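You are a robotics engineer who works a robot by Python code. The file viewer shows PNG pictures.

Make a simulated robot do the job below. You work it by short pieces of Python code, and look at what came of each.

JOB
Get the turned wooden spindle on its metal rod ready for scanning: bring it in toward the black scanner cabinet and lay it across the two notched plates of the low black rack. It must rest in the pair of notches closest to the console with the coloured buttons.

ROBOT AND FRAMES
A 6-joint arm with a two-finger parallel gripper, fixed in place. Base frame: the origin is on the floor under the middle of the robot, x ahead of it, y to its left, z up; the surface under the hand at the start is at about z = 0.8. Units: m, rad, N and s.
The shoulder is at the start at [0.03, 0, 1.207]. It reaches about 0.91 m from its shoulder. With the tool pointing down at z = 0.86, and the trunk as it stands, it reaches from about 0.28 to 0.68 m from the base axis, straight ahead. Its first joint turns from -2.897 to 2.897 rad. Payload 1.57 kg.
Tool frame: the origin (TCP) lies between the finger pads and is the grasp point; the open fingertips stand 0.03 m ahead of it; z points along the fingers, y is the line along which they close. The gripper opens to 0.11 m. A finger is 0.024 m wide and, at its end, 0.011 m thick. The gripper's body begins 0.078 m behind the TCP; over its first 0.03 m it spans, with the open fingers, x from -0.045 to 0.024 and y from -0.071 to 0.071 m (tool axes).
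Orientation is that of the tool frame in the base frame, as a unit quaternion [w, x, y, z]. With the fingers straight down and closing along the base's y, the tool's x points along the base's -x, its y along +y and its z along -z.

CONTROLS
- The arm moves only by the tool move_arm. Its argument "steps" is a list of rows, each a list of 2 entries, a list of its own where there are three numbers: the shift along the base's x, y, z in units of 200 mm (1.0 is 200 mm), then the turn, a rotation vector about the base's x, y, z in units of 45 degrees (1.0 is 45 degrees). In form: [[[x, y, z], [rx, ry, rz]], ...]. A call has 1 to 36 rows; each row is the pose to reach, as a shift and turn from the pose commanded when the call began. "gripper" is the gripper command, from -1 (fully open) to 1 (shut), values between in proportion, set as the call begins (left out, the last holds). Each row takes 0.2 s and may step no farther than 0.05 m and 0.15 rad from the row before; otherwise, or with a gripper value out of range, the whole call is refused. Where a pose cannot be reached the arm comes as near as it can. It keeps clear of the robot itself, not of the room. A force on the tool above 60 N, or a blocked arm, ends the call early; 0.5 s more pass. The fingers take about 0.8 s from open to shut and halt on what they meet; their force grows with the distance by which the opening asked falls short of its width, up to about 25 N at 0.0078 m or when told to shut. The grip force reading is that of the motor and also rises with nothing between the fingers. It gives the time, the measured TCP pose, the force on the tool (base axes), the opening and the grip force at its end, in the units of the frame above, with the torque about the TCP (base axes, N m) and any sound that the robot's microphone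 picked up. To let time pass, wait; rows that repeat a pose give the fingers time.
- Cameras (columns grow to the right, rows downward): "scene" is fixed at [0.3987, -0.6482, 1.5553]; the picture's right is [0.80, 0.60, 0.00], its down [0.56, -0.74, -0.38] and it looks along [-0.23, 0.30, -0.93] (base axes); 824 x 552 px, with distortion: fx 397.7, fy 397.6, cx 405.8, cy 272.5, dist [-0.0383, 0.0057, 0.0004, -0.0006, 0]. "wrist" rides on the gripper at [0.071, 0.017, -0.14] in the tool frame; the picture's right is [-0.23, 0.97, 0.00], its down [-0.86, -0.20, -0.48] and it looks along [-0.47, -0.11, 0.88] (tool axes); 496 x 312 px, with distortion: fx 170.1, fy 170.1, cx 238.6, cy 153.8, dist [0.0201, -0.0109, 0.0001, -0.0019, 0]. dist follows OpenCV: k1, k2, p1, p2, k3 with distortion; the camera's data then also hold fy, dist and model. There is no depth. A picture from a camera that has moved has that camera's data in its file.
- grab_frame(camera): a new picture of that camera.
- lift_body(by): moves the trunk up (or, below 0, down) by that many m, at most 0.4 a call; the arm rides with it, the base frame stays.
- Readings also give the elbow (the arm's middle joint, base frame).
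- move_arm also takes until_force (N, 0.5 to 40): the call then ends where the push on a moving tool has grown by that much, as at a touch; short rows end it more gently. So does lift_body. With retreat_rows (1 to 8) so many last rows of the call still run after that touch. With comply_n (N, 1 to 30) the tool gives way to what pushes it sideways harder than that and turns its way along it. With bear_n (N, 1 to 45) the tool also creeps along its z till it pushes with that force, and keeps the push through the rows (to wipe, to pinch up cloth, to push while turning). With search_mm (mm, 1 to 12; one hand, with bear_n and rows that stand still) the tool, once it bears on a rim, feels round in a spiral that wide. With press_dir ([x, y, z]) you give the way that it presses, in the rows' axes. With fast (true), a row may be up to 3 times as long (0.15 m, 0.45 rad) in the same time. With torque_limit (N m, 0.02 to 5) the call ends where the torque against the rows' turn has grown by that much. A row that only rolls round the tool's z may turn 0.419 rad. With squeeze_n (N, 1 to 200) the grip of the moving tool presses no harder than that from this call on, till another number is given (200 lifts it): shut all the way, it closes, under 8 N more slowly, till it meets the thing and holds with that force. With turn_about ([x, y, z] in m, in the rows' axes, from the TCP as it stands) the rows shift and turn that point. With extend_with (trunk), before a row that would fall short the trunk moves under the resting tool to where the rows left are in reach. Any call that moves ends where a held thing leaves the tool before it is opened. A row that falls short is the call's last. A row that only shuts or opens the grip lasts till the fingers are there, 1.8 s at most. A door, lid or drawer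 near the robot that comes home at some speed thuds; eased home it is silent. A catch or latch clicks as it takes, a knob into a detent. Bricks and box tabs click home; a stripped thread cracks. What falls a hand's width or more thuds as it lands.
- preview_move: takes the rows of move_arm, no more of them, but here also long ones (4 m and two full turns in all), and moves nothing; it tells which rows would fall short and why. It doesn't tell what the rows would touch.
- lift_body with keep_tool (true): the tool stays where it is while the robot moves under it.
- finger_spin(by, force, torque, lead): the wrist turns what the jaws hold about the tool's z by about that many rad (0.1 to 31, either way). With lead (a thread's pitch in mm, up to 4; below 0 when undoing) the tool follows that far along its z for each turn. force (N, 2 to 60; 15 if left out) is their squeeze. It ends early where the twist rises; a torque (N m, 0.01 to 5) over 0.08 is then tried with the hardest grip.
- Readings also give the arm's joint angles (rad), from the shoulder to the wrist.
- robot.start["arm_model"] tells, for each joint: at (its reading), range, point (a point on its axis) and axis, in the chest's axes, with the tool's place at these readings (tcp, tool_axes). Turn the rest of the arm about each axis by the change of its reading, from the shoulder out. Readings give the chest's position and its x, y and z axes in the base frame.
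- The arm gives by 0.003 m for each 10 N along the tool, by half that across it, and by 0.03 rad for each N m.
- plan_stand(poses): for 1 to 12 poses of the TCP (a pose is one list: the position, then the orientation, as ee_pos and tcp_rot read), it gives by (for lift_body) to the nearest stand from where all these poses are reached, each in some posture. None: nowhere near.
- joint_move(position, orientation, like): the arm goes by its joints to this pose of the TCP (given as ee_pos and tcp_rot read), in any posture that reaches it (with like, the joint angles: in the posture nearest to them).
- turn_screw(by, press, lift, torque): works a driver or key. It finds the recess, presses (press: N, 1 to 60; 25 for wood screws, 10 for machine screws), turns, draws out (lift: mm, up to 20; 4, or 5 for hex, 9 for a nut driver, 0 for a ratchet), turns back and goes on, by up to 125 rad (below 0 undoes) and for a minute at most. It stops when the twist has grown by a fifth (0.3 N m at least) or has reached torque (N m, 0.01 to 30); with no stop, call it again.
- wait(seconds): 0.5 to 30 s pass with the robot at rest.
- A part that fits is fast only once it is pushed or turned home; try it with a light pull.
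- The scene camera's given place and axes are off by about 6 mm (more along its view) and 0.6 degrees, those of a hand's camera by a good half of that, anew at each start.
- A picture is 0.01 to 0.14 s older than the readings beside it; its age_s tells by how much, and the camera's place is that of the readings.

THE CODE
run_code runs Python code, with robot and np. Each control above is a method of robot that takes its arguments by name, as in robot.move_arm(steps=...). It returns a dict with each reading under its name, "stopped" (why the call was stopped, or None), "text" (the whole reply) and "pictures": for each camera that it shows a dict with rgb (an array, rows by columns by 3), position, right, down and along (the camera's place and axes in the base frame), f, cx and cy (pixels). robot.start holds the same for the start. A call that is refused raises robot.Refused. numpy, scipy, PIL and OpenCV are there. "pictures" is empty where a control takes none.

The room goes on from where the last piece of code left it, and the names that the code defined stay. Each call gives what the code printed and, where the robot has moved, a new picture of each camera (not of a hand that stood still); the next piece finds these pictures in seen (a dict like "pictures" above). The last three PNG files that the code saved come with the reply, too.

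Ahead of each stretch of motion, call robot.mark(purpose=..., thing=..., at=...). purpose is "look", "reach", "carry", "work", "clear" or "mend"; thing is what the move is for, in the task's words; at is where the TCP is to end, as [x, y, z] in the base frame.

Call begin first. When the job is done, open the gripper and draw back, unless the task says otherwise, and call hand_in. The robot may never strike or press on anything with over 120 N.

Request:
begin()

```text
The code runs in /workdir/runs/start0.
t: 0.0
ee_pos: [0.3074, -0.3014, 1.093]
tcp_rot: [0.0, 0.0, 1.0, 0.001]
force: [0.6, 0.4, -0.2]
moment: [0.0, 0.02, -0.01]
width: 0.11
finger_force: 0.1
joint angles: [0.829, 0.34, 0.0, 1.955, -0.264, 0.988, -1.091]
elbow: [0.1259, -0.1102, 1.5193]
trunk travel left (down, up): [-0.2, 0.39]
chest position: [-0.0002, -0.0003, 1.2073]
chest axes: [[1.0, 0.0, 0.0], [0.0, 1.0, 0.0], [0.0, 0.0, 1.0]]
at 0 s; pictures: scene, wrist
```

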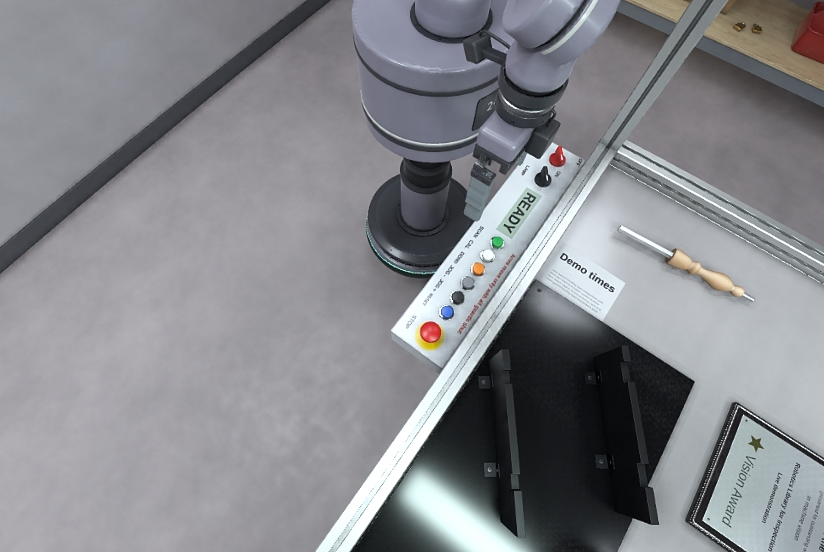

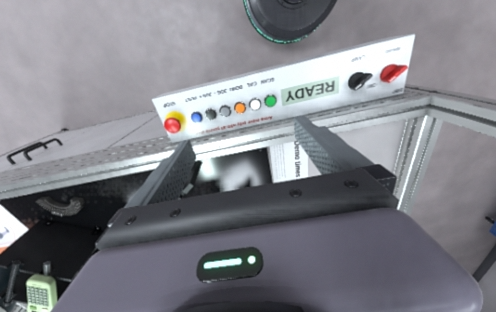

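```python
import numpy as np, cv2
from PIL import Image
st=robot.start
print(st.keys())
print(st.get('text'))
print(st['arm_model'])
for k,p in st['pictures'].items():
    print(k,{a:b for a,b in p.items() if a!='rgb'})
S=st['pictures']['scene']; W=st['pictures']['wrist']
def crop(p,x0,y0,x1,y1,s,name,gamma=1.0):
    im=p['rgb'][y0:y1,x0:x1].astype(np.float32)/255
    im=(im**gamma*255).astype(np.uint8)
    im=cv2.resize(im,None,fx=s,fy=s,interpolation=cv2.INTER_CUBIC)
    Image.fromarray(im).save(name)
crop(S,440,300,720,552,4,'a.png',0.5)
crop(S,590,190,790,330,6,'b.png')
crop(W,0,0,496,312,3,'c.png',0.7)
```

```text
dict_keys(['stopped', 'text', 't', 'ee_pos', 'tcp_rot', 'force', 'moment', 'width', 'finger_force', 'joint angles', 'elbow', 'trunk travel left (down, up)', 'chest position', 'chest axes', 'pictures', 'arm_model'])
t: 0.0
ee_pos: [0.3074, -0.3014, 1.093]
tcp_rot: [0.0, 0.0, 1.0, 0.001]
force: [0.6, 0.4, -0.2]
moment: [0.0, 0.02, -0.01]
width: 0.11
finger_force: 0.1
joint angles: [0.829, 0.34, 0.0, 1.955, -0.264, 0.988, -1.091]
elbow: [0.1259, -0.1102, 1.5193]
trunk travel left (down, up): [-0.2, 0.39]
chest position: [-0.0002, -0.0003, 1.2073]
chest axes: [[1.0, 0.0, 0.0], [0.0, 1.0, 0.0], [0.0, 0.0, 1.0]]
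{'at': [0.82816, 0.34034, 0.0, 1.95442, -0.2632, 0.98873, -1.09153], 'range': [[-2.86234, 2.86234], [-1.46608, 2.05949], [0.0, 0.0], [0.03491, 2.56563], [-2.86234, 2.86234], [-2.86234, 2.86234], [-3.00197, 3.00197]], 'point': [[0.03, 0.0, -0.1619], [0.03, 0.0, 0.0], [0.0532, -0.0253, 0.0971], [0.1307, -0.1098, 0.3113], [0.1985, -0.1835, 0.2715], [0.3076, -0.3024, 0.1288], [0.3076, -0.3024, 0.0588]], 'axis': [[0.0, 0.0, -1.0], [0.7367, 0.6762, 0.0], [0.0, 0.0, 0.0], [0.7367, 0.6762, 0.0], [0.5065, -0.5519, -0.6624], [0.7684, 0.3993, -0.5001], [0.0, 0.0001, -1.0]], 'slides': [False, False, False, False, False, False, False], 'tcp': [0.3076, -0.3024, -0.1142], 'tool_axes': [[-1.0, 0.0001, 0.0], [0.0001, 1.0, 0.0001], [0.0, 0.0001, -1.0]]}
scene {'position': array([ 0.3987, -0.6482,  1.5553]), 'right': array([0.7983, 0.6023, 0.    ]), 'down': array([ 0.5576, -0.7391, -0.3779]), 'along': array([-0.2276,  0.3017, -0.9258]), 'f': 397.7, 'cx': 405.8, 'cy': 272.5, 'fy': 397.6, 'dist': array([-0.0383,  0.0057,  0.0004, -0.0006,  0.    ]), 'model': 'radial', 'age_s': 0.061}
wrist {'position': array([ 0.2367, -0.2862,  1.2332]), 'right': array([2.268e-01, 9.739e-01, 1.000e-04]), 'down': array([ 0.855 , -0.1992,  0.4788]), 'along': array([ 0.4664, -0.1085, -0.8779]), 'f': 170.1, 'cx': 238.6, 'cy': 153.8, 'fy': 170.1, 'dist': array([ 0.0201, -0.0109,  0.0001, -0.0019,  0.    ]), 'model': 'radial', 'age_s': 0.03}
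at 0 s; pictures: a.png, b.png, c.png
```

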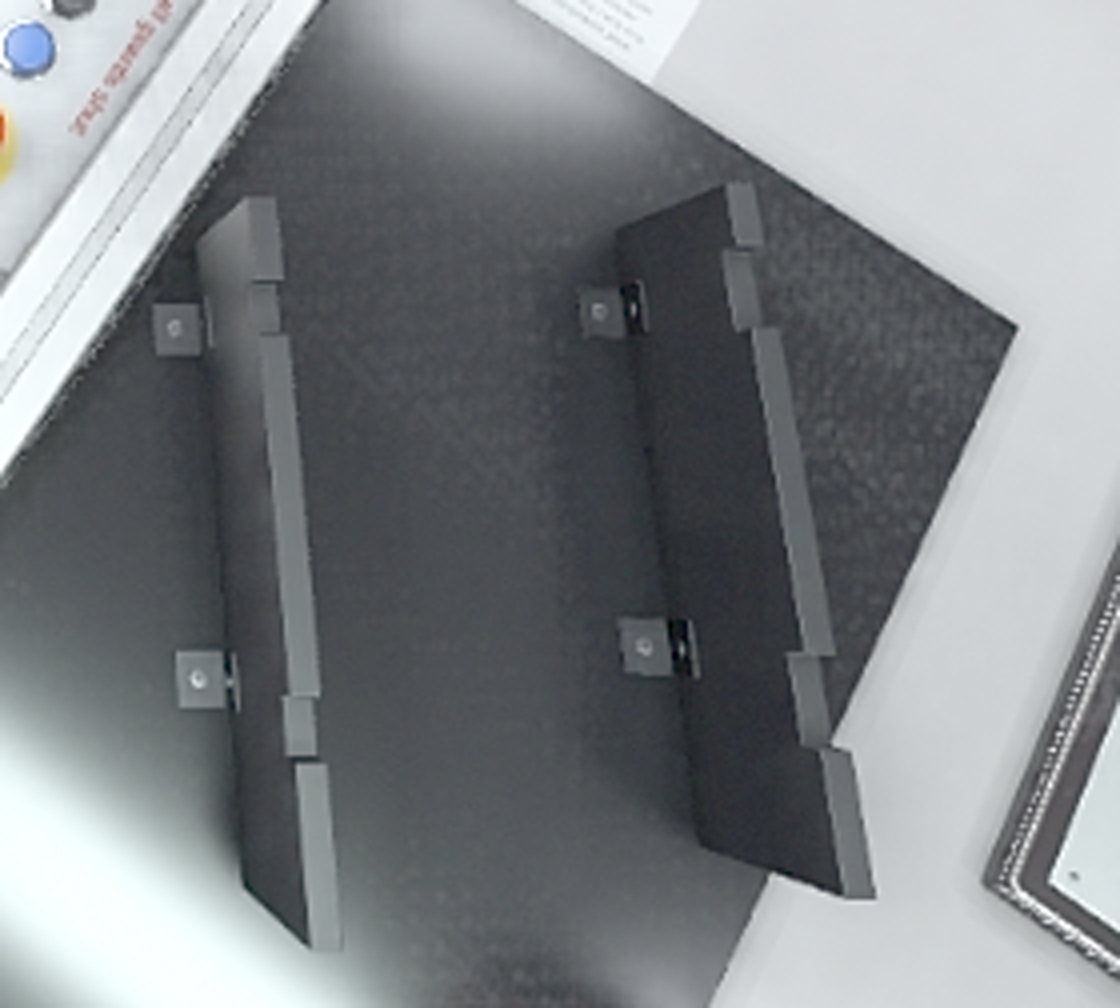

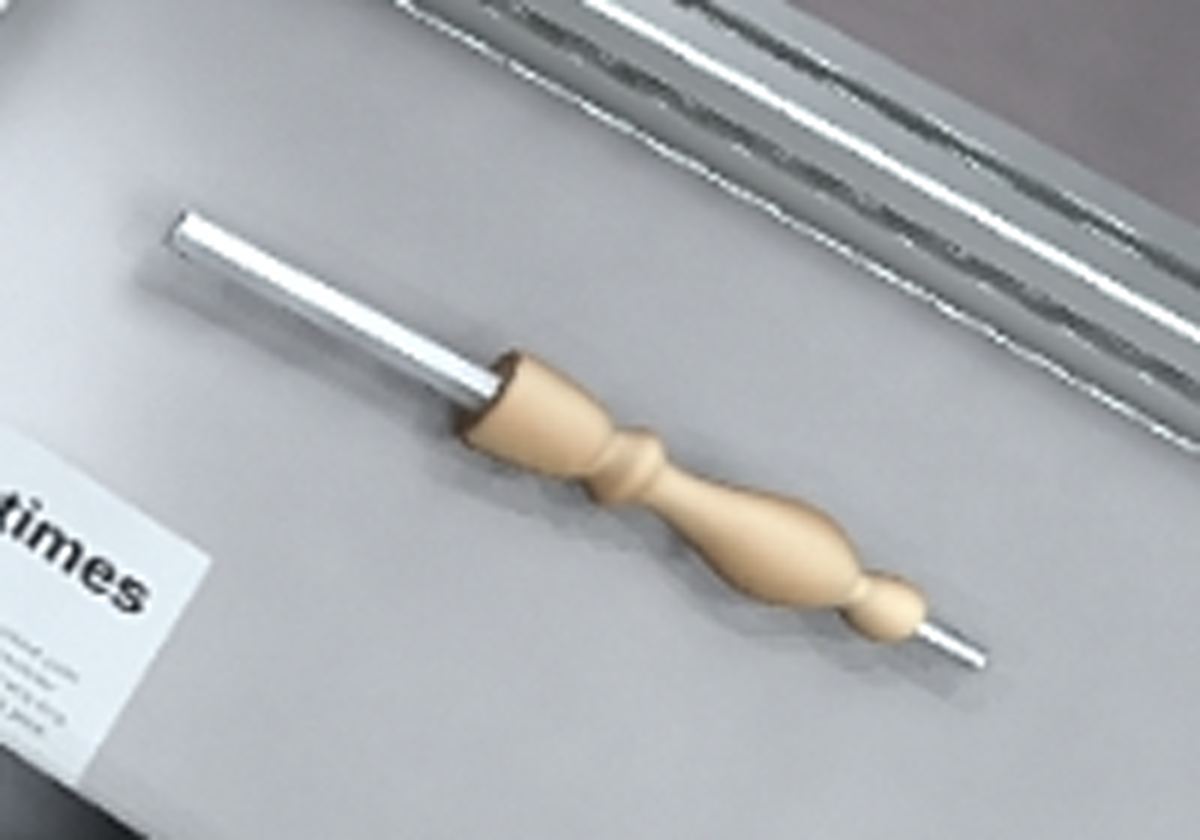

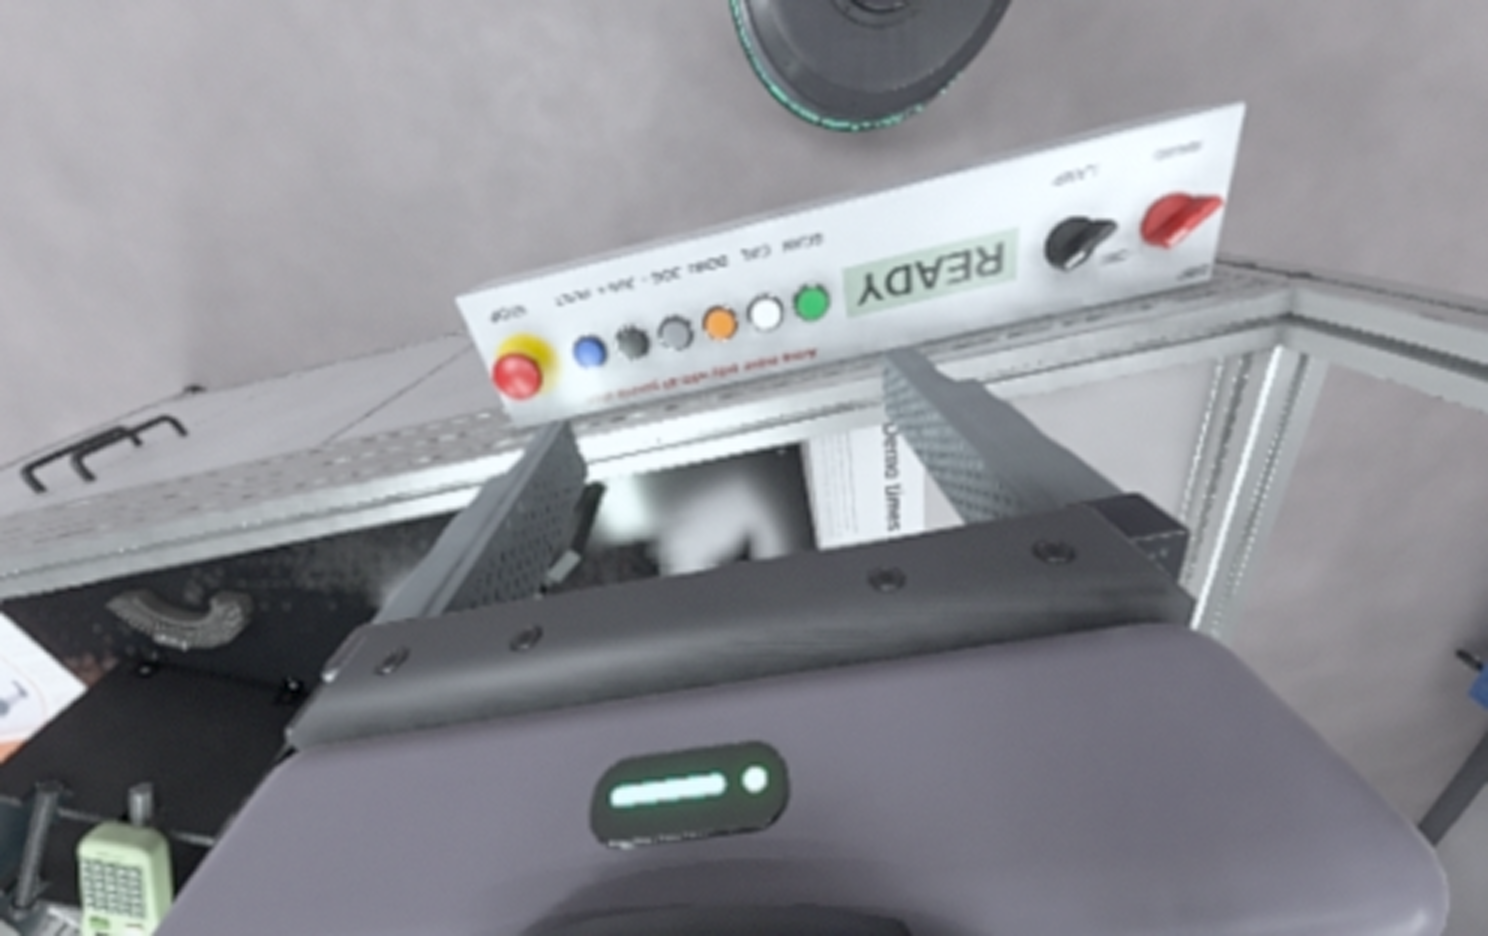

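```python
def ray(p,u,v):
    K=np.array([[p['f'],0,p['cx']],[0,p.get('fy',p['f']),p['cy']],[0,0,1]])
    n=cv2.undistortPoints(np.array([[[u,v]]],float),K,np.array(p['dist'],float))[0,0]
    d=n[0]*np.array(p['right'])+n[1]*np.array(p['down'])+np.array(p['along'])
    return np.array(p['position']),d/np.linalg.norm(d)
def onz(p,u,v,z):
    o,d=ray(p,u,v); return o+d*(z-o[2])/d[2]
def proj(p,X):
    X=np.atleast_2d(np.array(X,float))-p['position']
    c=np.stack([X@p['right'],X@p['down'],X@p['along']],1)
    K=np.array([[p['f'],0,p['cx']],[0,p.get('fy',p['f']),p['cy']],[0,0,1]])
    return cv2.projectPoints(c,np.zeros(3),np.zeros(3),K,np.array(p['dist'],float))[0][:,0]
def tri(obs):
    A=np.zeros((3,3));b=np.zeros(3)
    for p,u,v in obs:
        o,d=ray(p,u,v);M=np.eye(3)-np.outer(d,d);A+=M;b+=M@o
    X=np.linalg.solve(A,b)
    return X,[np.round(proj(p,X)[0]-[u,v],1) for p,u,v in obs]
np.set_printoptions(precision=4,suppress=True)
def w3(x,y): return ((x+.5)/3-.5,(y+.5)/3-.5)
print('green',tri([(S,497.5,243),(W,*w3(811,302))]))
print('orange',tri([(S,478.5,269.5),(W,*w3(719,323))]))
print('blue',tri([(S,447,312),(W,*w3(590,351))]))
print('stop',tri([(S,430.5,332),(W,*w3(517,376))]))
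print('console corner',tri([(S,391,331),(W,*w3(456,297))]))
print('screw',tri([(S,539.5,290.5),(W,*w3(783,452))]))
print('frame corner',tri([(S,617,157),(W,*w3(1290,310))]))
def a4(x,y): return (440+(x+.5)/4-.5,300+(y+.5)/4-.5)
def b6(x,y): return (590+(x+.5)/6-.5,190+(y+.5)/6-.5)
for z in (0.76,0.78,0.8,0.82):
    print(z,'rod end',onz(S,*b6(178,230),z),'wood0',onz(S,*b6(490,395),z),'wood1',onz(S,*b6(920,625),z),'tip',onz(S,*b6(985,662),z))
    print('   rack base',[onz(S,*a4(*q),z) for q in [(197,243),(245,885),(617,232),(700,845)]])
    print('   plate corner',onz(S,*a4(1017,327),z))
crop(S,440,0,824,330,4,'a.png',0.8)
```

```text
green (array([ 0.3317, -0.2339,  0.8111]), [array([ 2.1, -0.3]), array([-1.3, -1.2])])
orange (array([ 0.3322, -0.3089,  0.8097]), [array([ 1.7, -0. ]), array([-0.9, -1. ])])
blue (array([ 0.3317, -0.4207,  0.8059]), [array([1.5, 0.2]), array([-0.8, -0.8])])
stop (array([ 0.332 , -0.4783,  0.8307]), [array([1.7, 0.3]), array([-1., -1.])])
console corner (array([ 0.2662, -0.5153,  0.7959]), [array([1.6, 0.5]), array([-1. , -1.1])])
screw (array([ 0.4539, -0.2788,  0.8236]), [array([ 2.2, -0.5]), array([-1.2, -0.9])])
frame corner (array([0.435 , 0.1529, 0.7933]), [array([ 2.1, -2.9]), array([-4.3, -0.1])])
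0.76 rod end [ 0.5274 -0.0059  0.76  ] wood0 [0.6527 0.0021 0.76  ] wood1 [0.8177 0.0125 0.76  ] tip [0.8422 0.0133 0.76  ]
   rack base [array([ 0.4487, -0.4402,  0.76  ]), array([ 0.6174, -0.6625,  0.76  ]), array([ 0.6155, -0.3089,  0.76  ]), array([ 0.7724, -0.5298,  0.76  ])]
   plate corner [ 0.7998 -0.2308  0.76  ]
0.78 rod end [ 0.5242 -0.0221  0.78  ] wood0 [ 0.6463 -0.0142  0.78  ] wood1 [ 0.8072 -0.0041  0.78  ] tip [ 0.831  -0.0034  0.78  ]
   rack base [array([ 0.4474, -0.4454,  0.78  ]), array([ 0.6119, -0.6621,  0.78  ]), array([ 0.61  , -0.3174,  0.78  ]), array([ 0.763 , -0.5328,  0.78  ])]
   plate corner [ 0.7897 -0.2413  0.78  ]
0.8 rod end [ 0.5209 -0.0382  0.8   ] wood0 [ 0.6399 -0.0306  0.8   ] wood1 [ 0.7966 -0.0207  0.8   ] tip [ 0.8199 -0.02    0.8   ]
   rack base [array([ 0.4462, -0.4506,  0.8   ]), array([ 0.6064, -0.6618,  0.8   ]), array([ 0.6046, -0.326 ,  0.8   ]), array([ 0.7536, -0.5358,  0.8   ])]
   plate corner [ 0.7797 -0.2518  0.8   ]
0.82 rod end [ 0.5177 -0.0544  0.82  ] wood0 [ 0.6336 -0.0469  0.82  ] wood1 [ 0.7861 -0.0373  0.82  ] tip [ 0.8087 -0.0366  0.82  ]
   rack base [array([ 0.4449, -0.4559,  0.82  ]), array([ 0.6009, -0.6614,  0.82  ]), array([ 0.5991, -0.3345,  0.82  ]), array([ 0.7442, -0.5388,  0.82  ])]
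   plate corner [ 0.7696 -0.2623  0.82  ]
at 0 s; pictures: a.png
```

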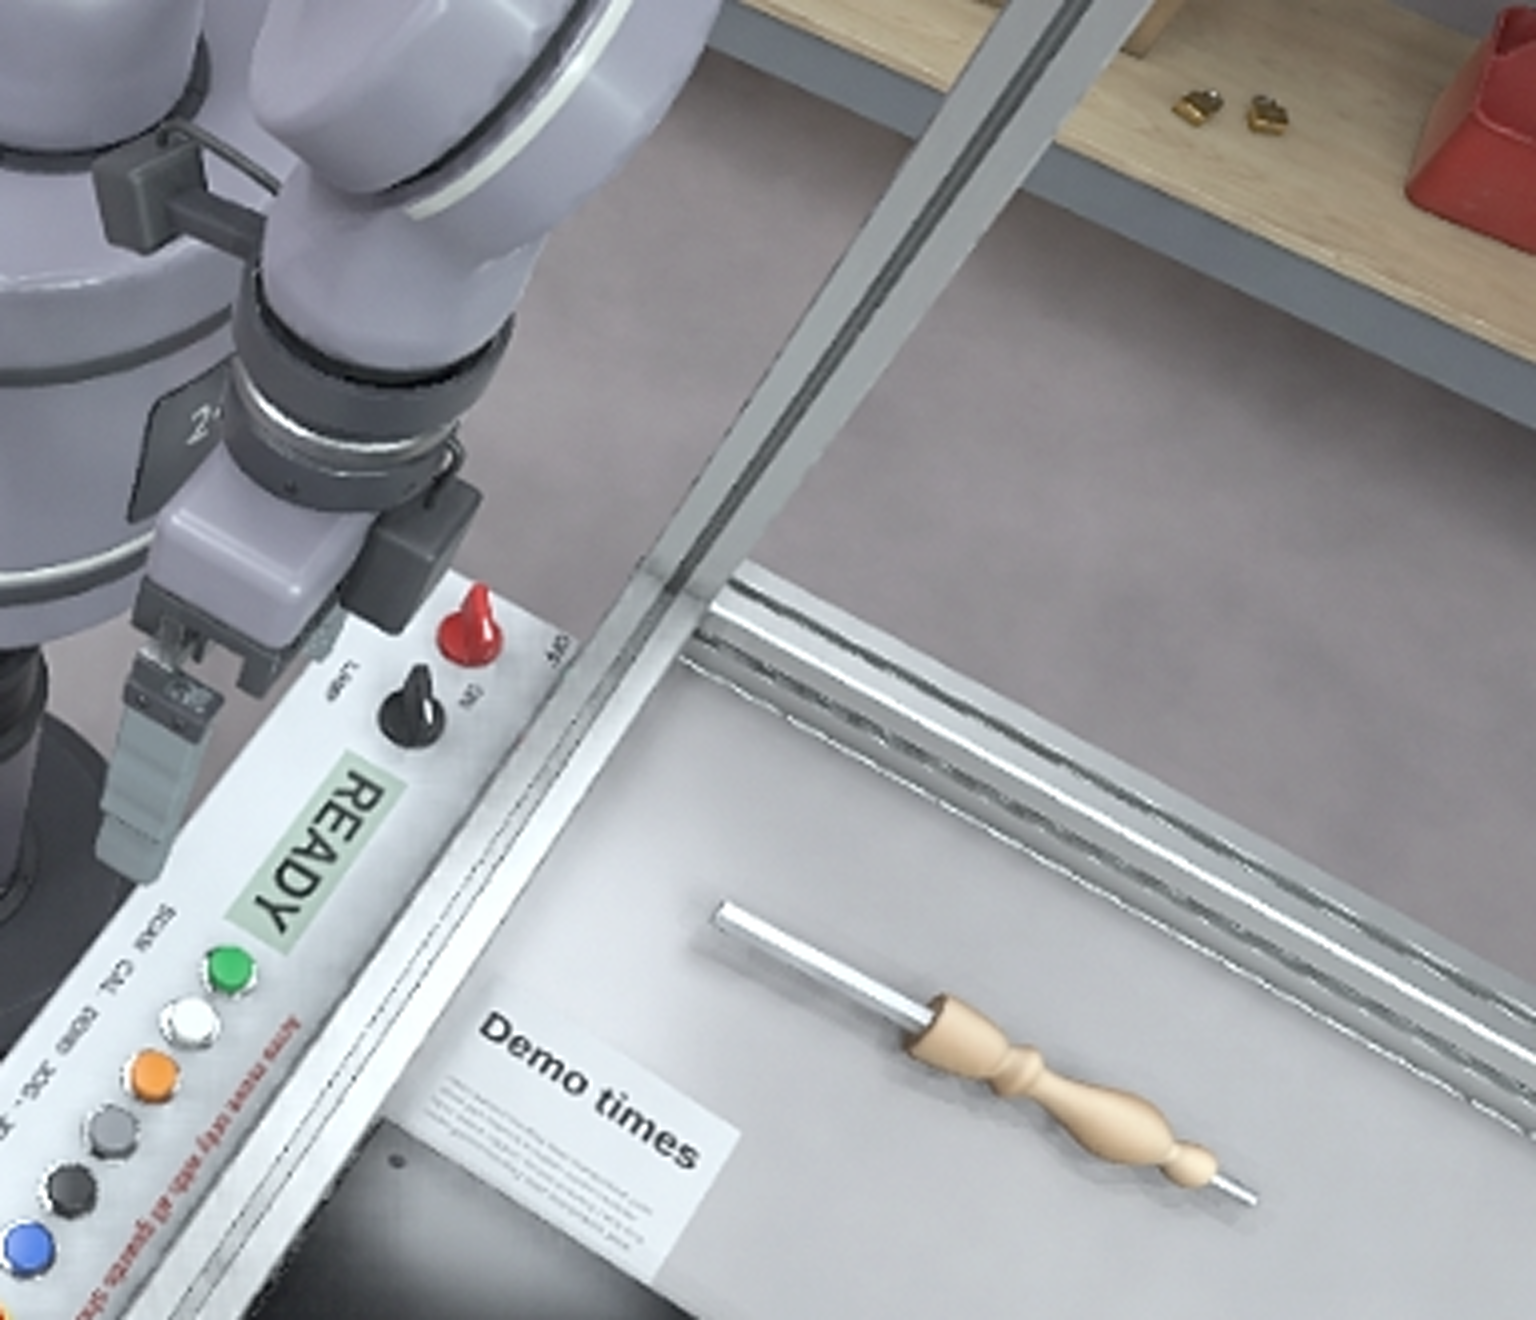

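```python
def rect(p,x0,x1,y0,y1,z,res=0.001,gamma=1.0):
    # image: right = -y, down = -x  (view from robot)
    xs=np.arange(x1,x0,-res); ys=np.arange(y1,y0,-res)
    Y,X=np.meshgrid(ys,xs)
    P=np.stack([X.ravel(),Y.ravel(),np.full(X.size,z)],1)
    D=P-p['position']
    a=D@p['along']; x=(D@p['right'])/a; y=(D@p['down'])/a
    k1,k2,p1,p2,k3=p['dist']; r2=x*x+y*y; f=1+k1*r2+k2*r2**2+k3*r2**3
    xd=x*f+2*p1*x*y+p2*(r2+2*x*x); yd=y*f+p1*(r2+2*y*y)+2*p2*x*y
    u=(p['f']*xd+p['cx']).reshape(X.shape).astype(np.float32); v=(p.get('fy',p['f'])*yd+p['cy']).reshape(X.shape).astype(np.float32)
    im=cv2.remap(p['rgb'],u,v,cv2.INTER_CUBIC)
    return ((im/255.)**gamma*255).astype(np.uint8)
rows=[]
for z in (0.78,0.80,0.82):
    rows.append(np.hstack([rect(S,0.38,0.60,-0.45,0.15,z,0.0008),rect(W,0.38,0.60,-0.45,0.15,z,0.0008)]))
Image.fromarray(np.vstack(rows)).save('a.png')
def vert(p,base,top,z0):
    B=onz(p,*base,z0); o,d=ray(p,*top)
    t=((B-o)[:2]@d[:2])/(d[:2]@d[:2]); T=o+t*d
    return B,T
for z0 in (0.80,0.81):
  for b,t in [((197,243),(246,198)),((245,885),(311,949)),((617,232),(725,184)),((700,845),(844,898))]:
    print(vert(S,a4(*b),a4(*t),z0))
crop(S,480,340,540,410,14,'b.png',0.5)
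crop(S,590,335,660,405,14,'c.png',0.5)
```

```text
(array([ 0.4462, -0.4506,  0.8   ]), array([ 0.4458, -0.4505,  0.9052]))
(array([ 0.6064, -0.6618,  0.8   ]), array([ 0.6064, -0.6628,  0.9072]))
(array([ 0.6046, -0.326 ,  0.8   ]), array([ 0.6036, -0.3254,  0.9045]))
(array([ 0.7536, -0.5358,  0.8   ]), array([ 0.7537, -0.5361,  0.9067]))
(array([ 0.4455, -0.4532,  0.81  ]), array([ 0.4452, -0.4532,  0.9138]))
(array([ 0.6037, -0.6616,  0.81  ]), array([ 0.6036, -0.6626,  0.9158]))
(array([ 0.6019, -0.3302,  0.81  ]), array([ 0.6009, -0.3296,  0.9131]))
(array([ 0.7489, -0.5373,  0.81  ]), array([ 0.749 , -0.5376,  0.9153]))
at 0 s; pictures: a.png, b.png, c.png
```

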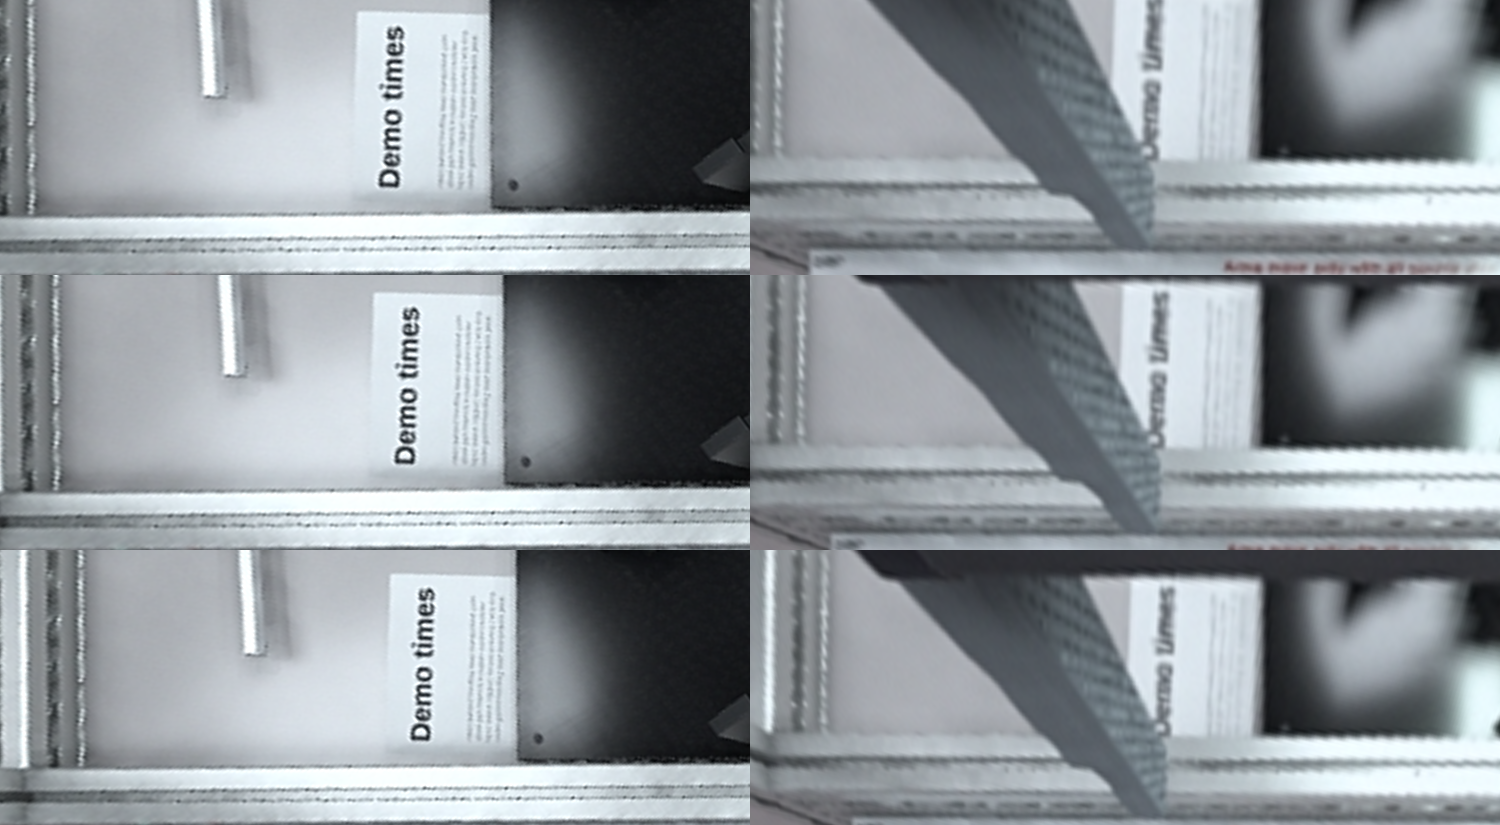

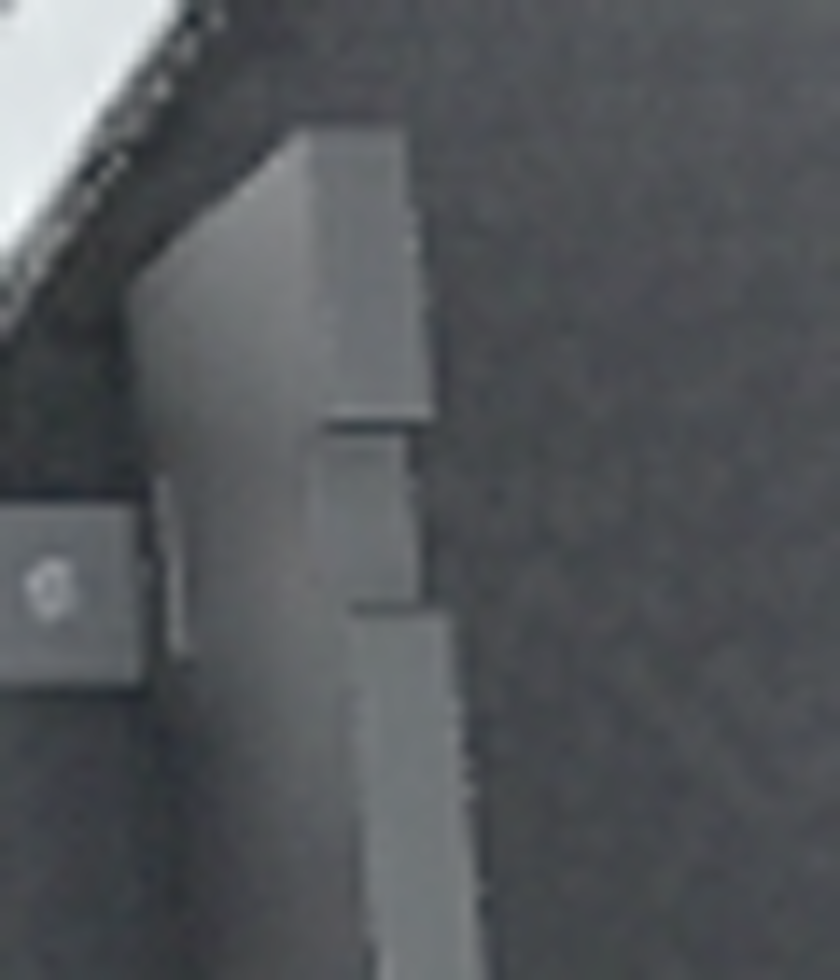

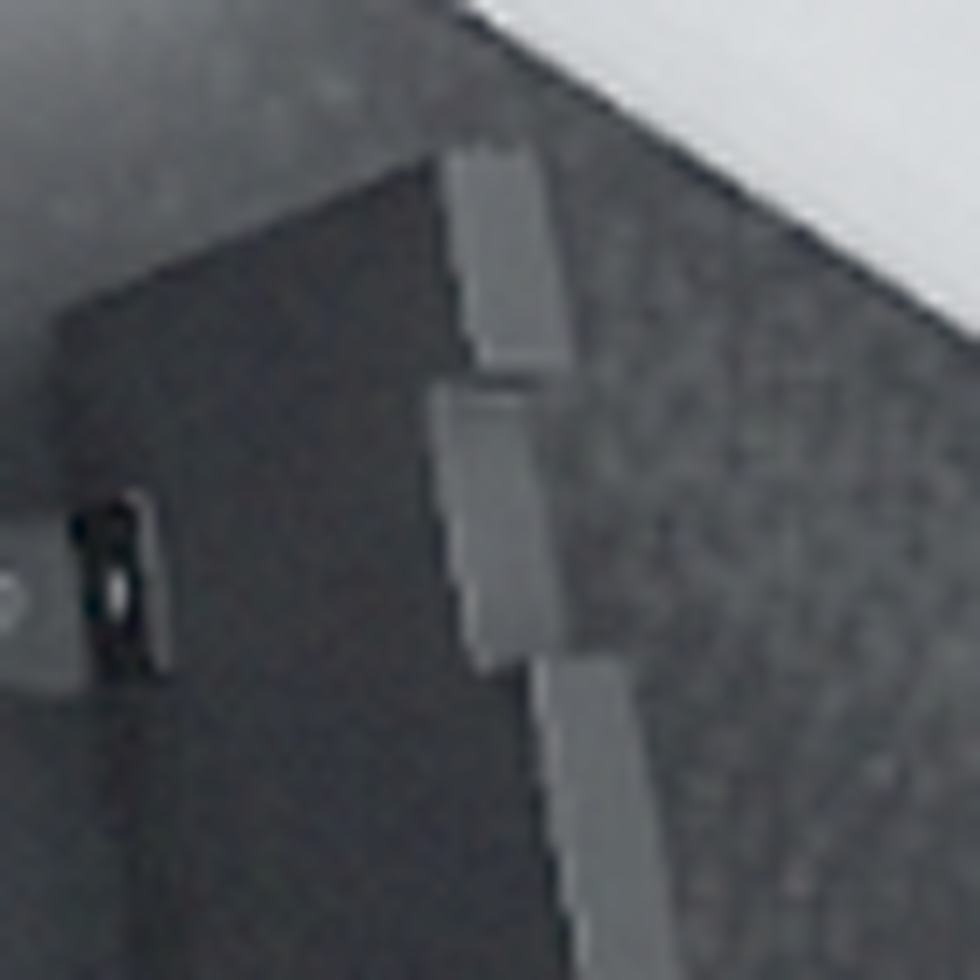

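```python
def nb(x,y): return (480+(x+.5)/14-.5,340+(y+.5)/14-.5)
def nc(x,y): return (590+(x+.5)/14-.5,335+(y+.5)/14-.5)
zt=0.905
A=[onz(S,*nb(*q),zt) for q in [(335,420),(436,418),(350,612),(452,612)]]
B=[onz(S,*nc(*q),zt) for q in [(480,372),(574,370),(530,657),(628,657)]]
A=np.array(A);B=np.array(B);print(A,B)
ca=A.mean(0);cb=B.mean(0);print(ca,cb,np.linalg.norm(cb-ca),np.degrees(np.arctan2(*(cb-ca)[[1,0]])))
print('widths',np.linalg.norm(A[:2].mean(0)-A[2:].mean(0)),np.linalg.norm(B[:2].mean(0)-B[2:].mean(0)),'thick',np.linalg.norm(A[0]-A[1]),np.linalg.norm(B[0]-B[1]))
print(vert(S,nb(436,418),nb(405,436),zt),vert(S,nc(480,372),nc(432,390),zt),vert(S,nc(530,657),nc(478,672),zt))
im=rect(S,0.48,0.85,-0.12,0.02,0.82,0.00025)
im=np.ascontiguousarray(np.rot90(im,-1))
for i in range(0,38):
    cv2.line(im,(i*40,0),(i*40,20 if i%5!=2 else 40),(255,0,0),1)
    if i%5==2: cv2.putText(im,'%.2f'%(0.48+i*.01),(i*40-20,60),0,0.6,(255,0,0),1)
Image.fromarray(im).save('a.png')
from scipy.spatial.transform import Rotation as R
def quat(Rm):
    q=Rm.as_quat(); return [float(q[3]),float(q[0]),float(q[1]),float(q[2])]
def rot(q): return R.from_quat([q[1],q[2],q[3],q[0]])
R0=R.from_quat([0,1,0,0])
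def down(yaw,pitch=0): return R.from_euler('z',yaw,degrees=True)*R.from_euler('y',-pitch,degrees=True)*R0
for poses in ([[0.65,-0.046,0.825]+quat(down(3.5))],[[0.65,-0.046,0.825]+quat(down(3.5)),[0.65,-0.046,1.0]+quat(down(3.5)),[0.56,-0.43,0.92]+quat(down(37)),[0.56,-0.43,1.02]+quat(down(37))]):
    print(robot.plan_stand(poses=poses)['text'])
```

```text
[[ 0.4665 -0.4763  0.905 ]
 [ 0.4757 -0.4691  0.905 ]
 [ 0.4793 -0.4937  0.905 ]
 [ 0.4886 -0.4867  0.905 ]] [[ 0.6187 -0.3461  0.905 ]
 [ 0.6277 -0.3392  0.905 ]
 [ 0.6378 -0.3725  0.905 ]
 [ 0.6471 -0.3657  0.905 ]]
[ 0.4775 -0.4815  0.905 ] [ 0.6328 -0.3559  0.905 ] 0.1997236363533931 38.95654824280289
widths 0.021684399715000347 0.03272231528762051 thick 0.011721162259145183 0.01130444636190492
(array([ 0.4757, -0.4691,  0.905 ]), array([ 0.4756, -0.4691,  0.8904])) (array([ 0.6187, -0.3461,  0.905 ]), array([ 0.6189, -0.3462,  0.8935])) (array([ 0.6378, -0.3725,  0.905 ]), array([ 0.638 , -0.3727,  0.893 ]))
by: -0.1
by: None
at 0 s; pictures: scene, wrist, a.png
```

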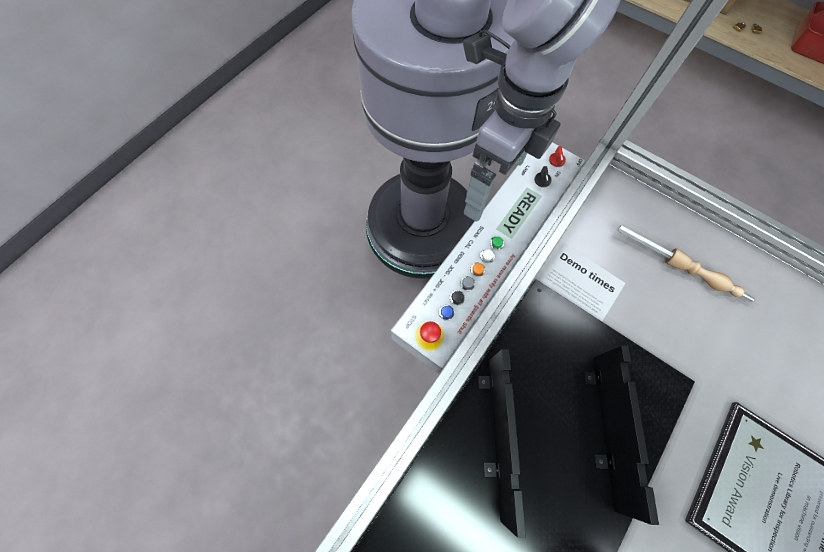

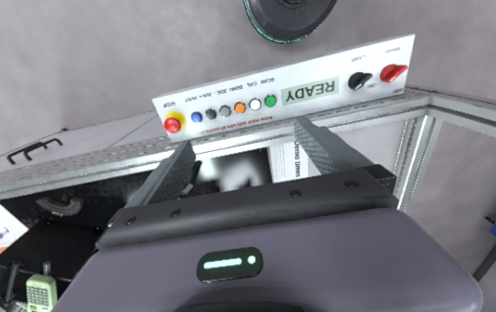

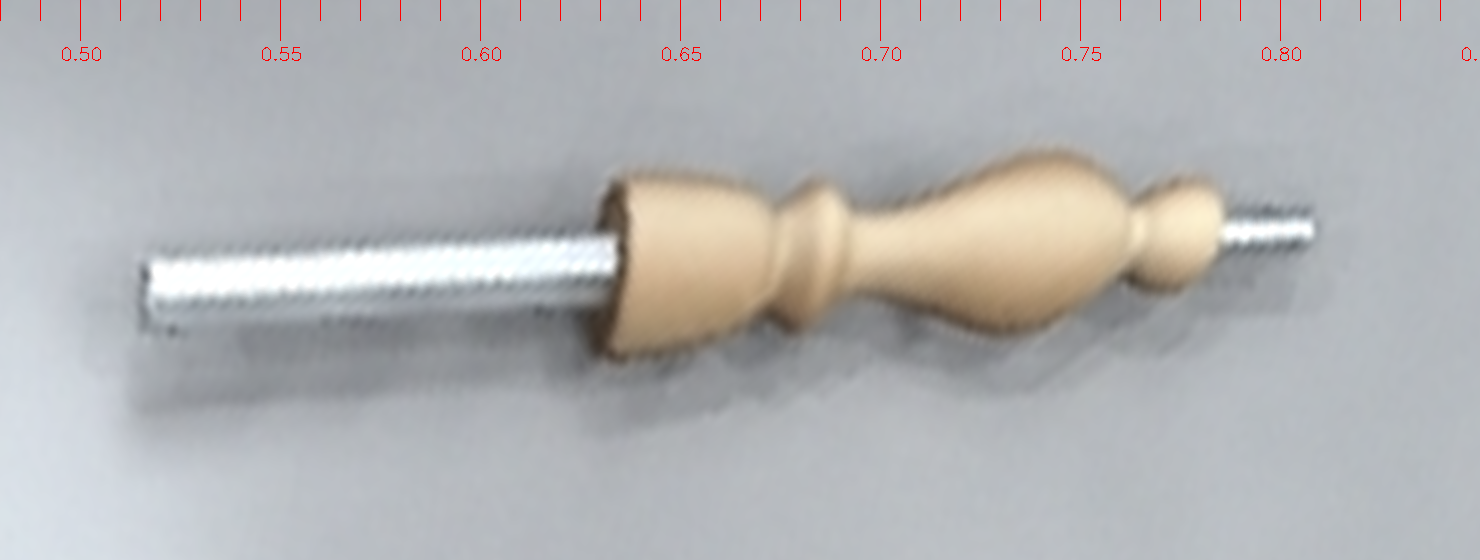

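```python
cmdP=np.array(st['ee_pos'],float); cmdR=rot(st['tcp_rot'])
def rows_from(poses,P0=None,R0_=None):
    P0=cmdP if P0 is None else P0; R0_=cmdR if R0_ is None else R0_
    return [[list(map(float,(np.array(p)-P0)/0.2)),list(map(float,(r*R0_.inv()).as_rotvec()/(np.pi/4)))] for p,r in poses]
am=st['arm_model']
def fk(q,chest=np.array([0,0,1.2073])):
    T=np.eye(4); pts=[]
    for i in range(7):
        ax=np.array(am['axis'][i]); pt=np.array(am['point'][i])
        pts.append((T@np.r_[pt,1])[:3]+chest)
        if np.linalg.norm(ax)<.5: continue
        Rr=R.from_rotvec(ax/np.linalg.norm(ax)*(q[i]-am['at'][i])).as_matrix()
        M=np.eye(4);M[:3,:3]=Rr;M[:3,3]=pt-Rr@pt;T=T@M
    return (T@np.r_[am['tcp'],1])[:3]+chest,R.from_matrix(T[:3,:3]@np.array(am['tool_axes']).T),np.array(pts)
from scipy.optimize import least_squares
def ik(p,r,q0):
    def f(q):
        a,b,_=fk(q); return np.r_[a-p,0.3*(b*r.inv()).as_rotvec(),q[2]]
    s=least_squares(f,q0); return s.x,np.linalg.norm(s.fun)
for pitch in (10,15,20,25):
    poses=[([0.47,-0.17,1.03],down(2,pitch/2)),([0.62,-0.05,0.92],down(3.5,pitch)),([0.645,-0.046,0.835],down(3.5,pitch)),([0.63,-0.07,0.98],down(5,pitch)),([0.536,-0.434,0.99],down(39,pitch)),([0.536,-0.434,0.915],down(39,pitch))]
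    print(pitch,robot.preview_move(steps=rows_from(poses))['text'])
    q=np.array(am['at'])
    for p,r in poses:
        q,e=ik(np.array(p),r,q); print('   ',q,round(e,4),fk(q)[2][3],fk(q)[2][5])
```

```text
10 every row is in reach
    [ 0.3871  0.5514 -0.      1.8462 -0.1429  0.773  -0.667 ] 0.0 [ 0.2253 -0.0797  1.4805] [ 0.4488 -0.1707  1.2721]
    [ 0.0956  0.9895 -0.      1.3978 -0.1246  0.6758 -0.3696] 0.0 [ 0.3355 -0.0294  1.3652] [ 0.5779 -0.0526  1.1593]
    [ 0.0846  1.2358  0.      1.1741 -0.1191  0.649  -0.3505] 0.0 [ 0.3649 -0.0285  1.2856] [ 0.6029 -0.0486  1.0743]
    [ 0.1313  0.9086 -0.      1.3397 -0.1634  0.842  -0.4784] 0.0 [ 0.3206 -0.0384  1.3895] [ 0.588  -0.0737  1.2193]
    [ 0.7718  1.3351 -0.      0.4214 -0.313   1.635  -1.9769] 0.0 [ 0.2752 -0.2387  1.2519] [ 0.5032 -0.4605  1.2293]
    [ 0.7718  1.4785  0.      0.3588 -0.2679  1.532  -1.9502] 0.0 [ 0.2772 -0.2407  1.2025] [ 0.5032 -0.4605  1.1543]
15 every row is in reach
    [ 0.3968  0.5327  0.      1.886  -0.0854  0.7035 -0.6891] 0.0 [ 0.2197 -0.0796  1.4844] [ 0.4383 -0.1711  1.2709]
    [ 0.1017  0.9524  0.      1.5021 -0.0258  0.4984 -0.3757] 0.0 [ 0.3292 -0.0306  1.3765] [ 0.5572 -0.0538  1.1547]
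    [ 0.09    1.1961  0.      1.2913 -0.0154  0.4594 -0.3557] 0.0 [ 0.3614 -0.03    1.2989] [ 0.5822 -0.0498  1.0697]
    [ 0.1395  0.8642 -0.      1.4501 -0.064   0.6665 -0.4811] 0.0 [ 0.312  -0.0397  1.4023] [ 0.5673 -0.0755  1.2147]
    [ 0.8031  1.3135  0.      0.4806 -0.2028  1.5897 -2.017 ] 0.0 [ 0.2669 -0.2455  1.2593] [ 0.4871 -0.4736  1.2247]
    [ 0.8031  1.456   0.      0.4206 -0.1564  1.4877 -2.    ] 0.0 [ 0.2696 -0.2483  1.2103] [ 0.4871 -0.4736  1.1497]
20 every row is in reach
    [ 0.4069  0.5156 -0.      1.925  -0.0197  0.635  -0.7214] 0.0 [ 0.2145 -0.0796  1.4879] [ 0.4278 -0.1714  1.2693]
    [ 0.1082  0.9247 -0.      1.5958  0.1263  0.3264 -0.4419] 0.0 [ 0.3243 -0.032   1.3848] [ 0.537  -0.0551  1.1483]
    [ 0.0957  1.1684 -0.      1.3921  0.1548  0.2795 -0.4364] 0.0 [ 0.3585 -0.0316  1.3081] [ 0.562  -0.0511  1.0633]
    [ 0.1482  0.8291 -0.      1.5499  0.0667  0.4972 -0.5239] 0.0 [ 0.3046 -0.0411  1.4122] [ 0.5472 -0.0772  1.2083]
    [ 0.8337  1.3065  0.      0.5153 -0.1021  1.5682 -2.0684] 0.0 [ 0.259  -0.2524  1.2617] [ 0.4714 -0.4863  1.2183]
    [ 0.8337  1.4541  0.      0.445  -0.0578  1.4757 -2.0613] 0.0 [ 0.2619 -0.2556  1.211 ] [ 0.4714 -0.4863  1.1433]
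25 every row is in reach
    [ 0.4174  0.5    -0.      1.9631  0.0574  0.568  -0.7671] 0.0 [ 0.2097 -0.0798  1.491 ] [ 0.4174 -0.1718  1.2672]
    [ 0.1149  0.9063 -0.      1.6799  0.4952  0.1677 -0.7345] 0.0 [ 0.3207 -0.0336  1.3902] [ 0.5175 -0.0562  1.1402]
    [ 0.1016  1.1515  0.      1.4788  0.6795  0.1216 -0.8854] 0.0 [ 0.3566 -0.0334  1.3137] [ 0.5425 -0.0522  1.0552]
    [ 0.1573  0.803  -0.      1.6402  0.2791  0.3372 -0.6573] 0.0 [ 0.2989 -0.0427  1.4194] [ 0.5277 -0.0789  1.2002]
    [ 0.8636  1.3103  0.      0.5332 -0.009   1.5644 -2.126 ] 0.0 [ 0.2515 -0.2593  1.2604] [ 0.4562 -0.4986  1.2102]
    [ 0.8636  1.4669 -0.      0.4442  0.0301  1.4867 -2.1268] 0.0 [ 0.2542 -0.2624  1.2066] [ 0.4562 -0.4986  1.1352]
at 0 s; pictures: scene, wrist
```

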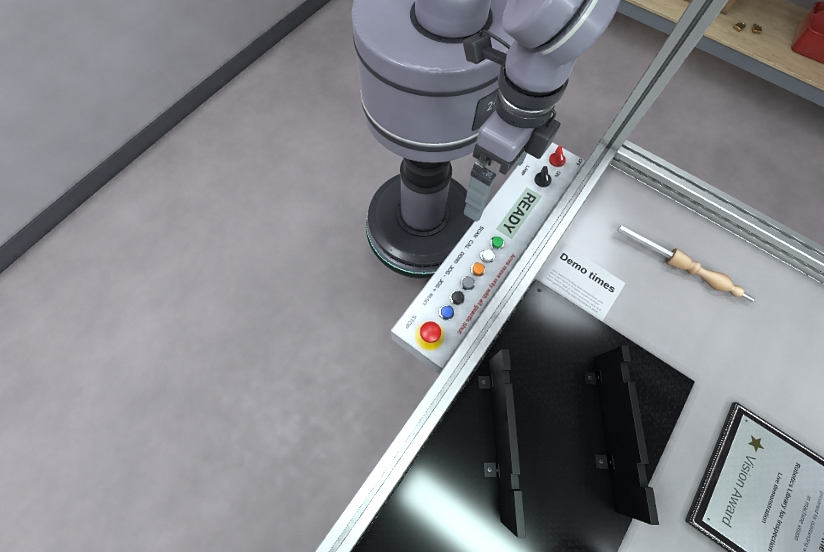

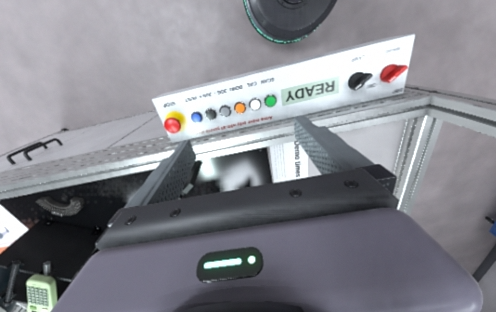

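```python
from scipy.spatial.transform import Slerp
Rs=rot(st['tcp_rot']); Ps=np.array(st['ee_pos'])
camT=Rs.inv().apply(W['position']-Ps); camA={k:Rs.inv().apply(W[k]) for k in ('right','down','along')}
print(camT,camA)
def wcam(p,r):
    d=dict(W); d['position']=np.array(p)+r.apply(camT)
    for k in camA: d[k]=r.apply(camA[k])
    return d
im=cv2.resize(W['rgb'],None,fx=2,fy=2)
pre=np.array([0.63,-0.047,0.925]); Rg=down(3.5,10)
sl=Slerp([0,1],R.concatenate([Rs,Rg]))
for s in (0.3,0.45,0.6,0.75,0.9,1.0):
    c=wcam(Ps+(pre-Ps)*s,sl(s))
    uv=proj(c,[ca,cb,[0.517,-0.054,0.82],[0.633,-0.047,0.82],[0.808,-0.037,0.82]])
    print(s,uv.round().tolist())
    for (u,v),col in zip(uv,[(255,0,0),(0,255,0),(0,0,255),(255,255,0),(255,0,255)]):
        cv2.circle(im,(int(2*u),int(2*v)),4,col,-1); cv2.putText(im,str(s),(int(2*u)+5,int(2*v)),0,0.4,col,1)
Image.fromarray(im).save('a.png')
```

```text
[ 0.0707  0.0155 -0.1402] {'right': array([-0.2268,  0.9739,  0.0018]), 'down': array([-0.855 , -0.1982, -0.4792]), 'along': array([-0.4664, -0.1103,  0.8777])}
0.3 [[119.0, 170.0], [205.0, 212.0], [322.0, 128.0], [322.0, 168.0], [323.0, 212.0]]
0.45 [[71.0, 158.0], [177.0, 207.0], [308.0, 113.0], [310.0, 159.0], [312.0, 206.0]]
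0.6 [[7.0, 143.0], [143.0, 201.0], [291.0, 95.0], [296.0, 148.0], [300.0, 201.0]]
0.75 [[-67.0, 124.0], [97.0, 195.0], [270.0, 70.0], [278.0, 136.0], [285.0, 196.0]]
0.9 [[47.0, 129.0], [34.0, 188.0], [240.0, 34.0], [256.0, 120.0], [269.0, 190.0]]
1.0 [[1494.0, 342.0], [-21.0, 182.0], [210.0, -2.0], [237.0, 107.0], [256.0, 186.0]]
at 0 s; pictures: a.png
```

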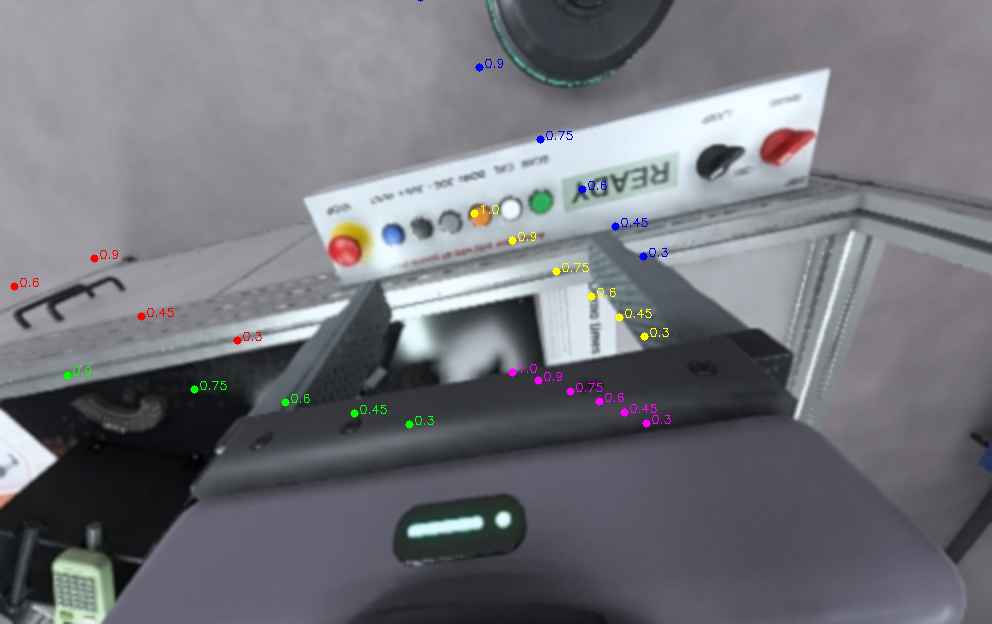

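```python
def ease(n):
    t=np.arange(1,n+1)/n
    return 0.5-0.5*np.cos(np.pi*t)
def path(ctrl,r1,vmax=0.035,nmin=4,P0=None,R0_=None,rfrac=1.0):
    # Bezier from the commanded pose through control points, eased by arc length
    P0=cmdP if P0 is None else P0; R0_=cmdR if R0_ is None else R0_
    C=np.array([P0]+[np.array(c,float) for c in ctrl]); t=np.linspace(0,1,400)
    from math import comb
    m=len(C)-1
    Bz=sum(comb(m,i)*((1-t)**(m-i)*t**i)[:,None]*C[i] for i in range(m+1))
    L=np.r_[0,np.cumsum(np.linalg.norm(np.diff(Bz,axis=0),axis=1))]
    ang=(r1*R0_.inv()).magnitude()
    n=int(max(nmin,np.ceil(L[-1]*1.571/vmax),np.ceil(ang*1.571/0.11/rfrac)))
    sl=Slerp([0,1],R.concatenate([R0_,r1]))
    return [(np.array([np.interp(s*L[-1],L,Bz[:,k]) for k in range(3)]),sl(min(1,s/rfrac))) for s in ease(n)]
log=[]
def go(poses,**kw):
    global cmdP,cmdR
    r=robot.move_arm(steps=rows_from(poses),**kw)
    print(r['text'])
    if r['stopped'] is None: cmdP,cmdR=np.array(poses[-1][0]),poses[-1][1]
    else: cmdP,cmdR=np.array(r['ee_pos']),rot(r['tcp_rot'])
    log.append(r); return r
tgt=np.array([0.575,-0.085,0.965])
robot.mark(purpose="reach",thing="wooden spindle",at=tgt.tolist())
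r=go(path([tgt],Rg,vmax=0.045))
S1=robot.grab_frame(camera='scene')['pictures']['scene']; W1=robot.grab_frame(camera='wrist')['pictures']['wrist']; r1=r
crop(W1,0,0,496,312,3,'c.png',0.7)
```

```text
t: 3.2
ee_pos: [0.5757, -0.0859, 0.964]
tcp_rot: [0.086, -0.031, 0.996, 0.003]
force: [0.1, 0.6, -0.9]
moment: [0.01, 0.0, 0.02]
width: 0.11
finger_force: 0.1
joint angles: [0.175, 0.812, 0.0, 1.607, -0.089, 0.642, -0.461]
elbow: [0.3005, -0.0498, 1.4179]
joints allow a turn about the tool's z of: [3.491, -2.443]
trunk travel left (down, up): [-0.2, 0.39]
chest position: [-0.0003, -0.0004, 1.2073]
chest axes: [[1.0, 0.0, 0.0001], [0.0, 1.0, 0.0001], [-0.0001, -0.0001, 1.0]]
at 3 s; pictures: scene, wrist, c.png
```

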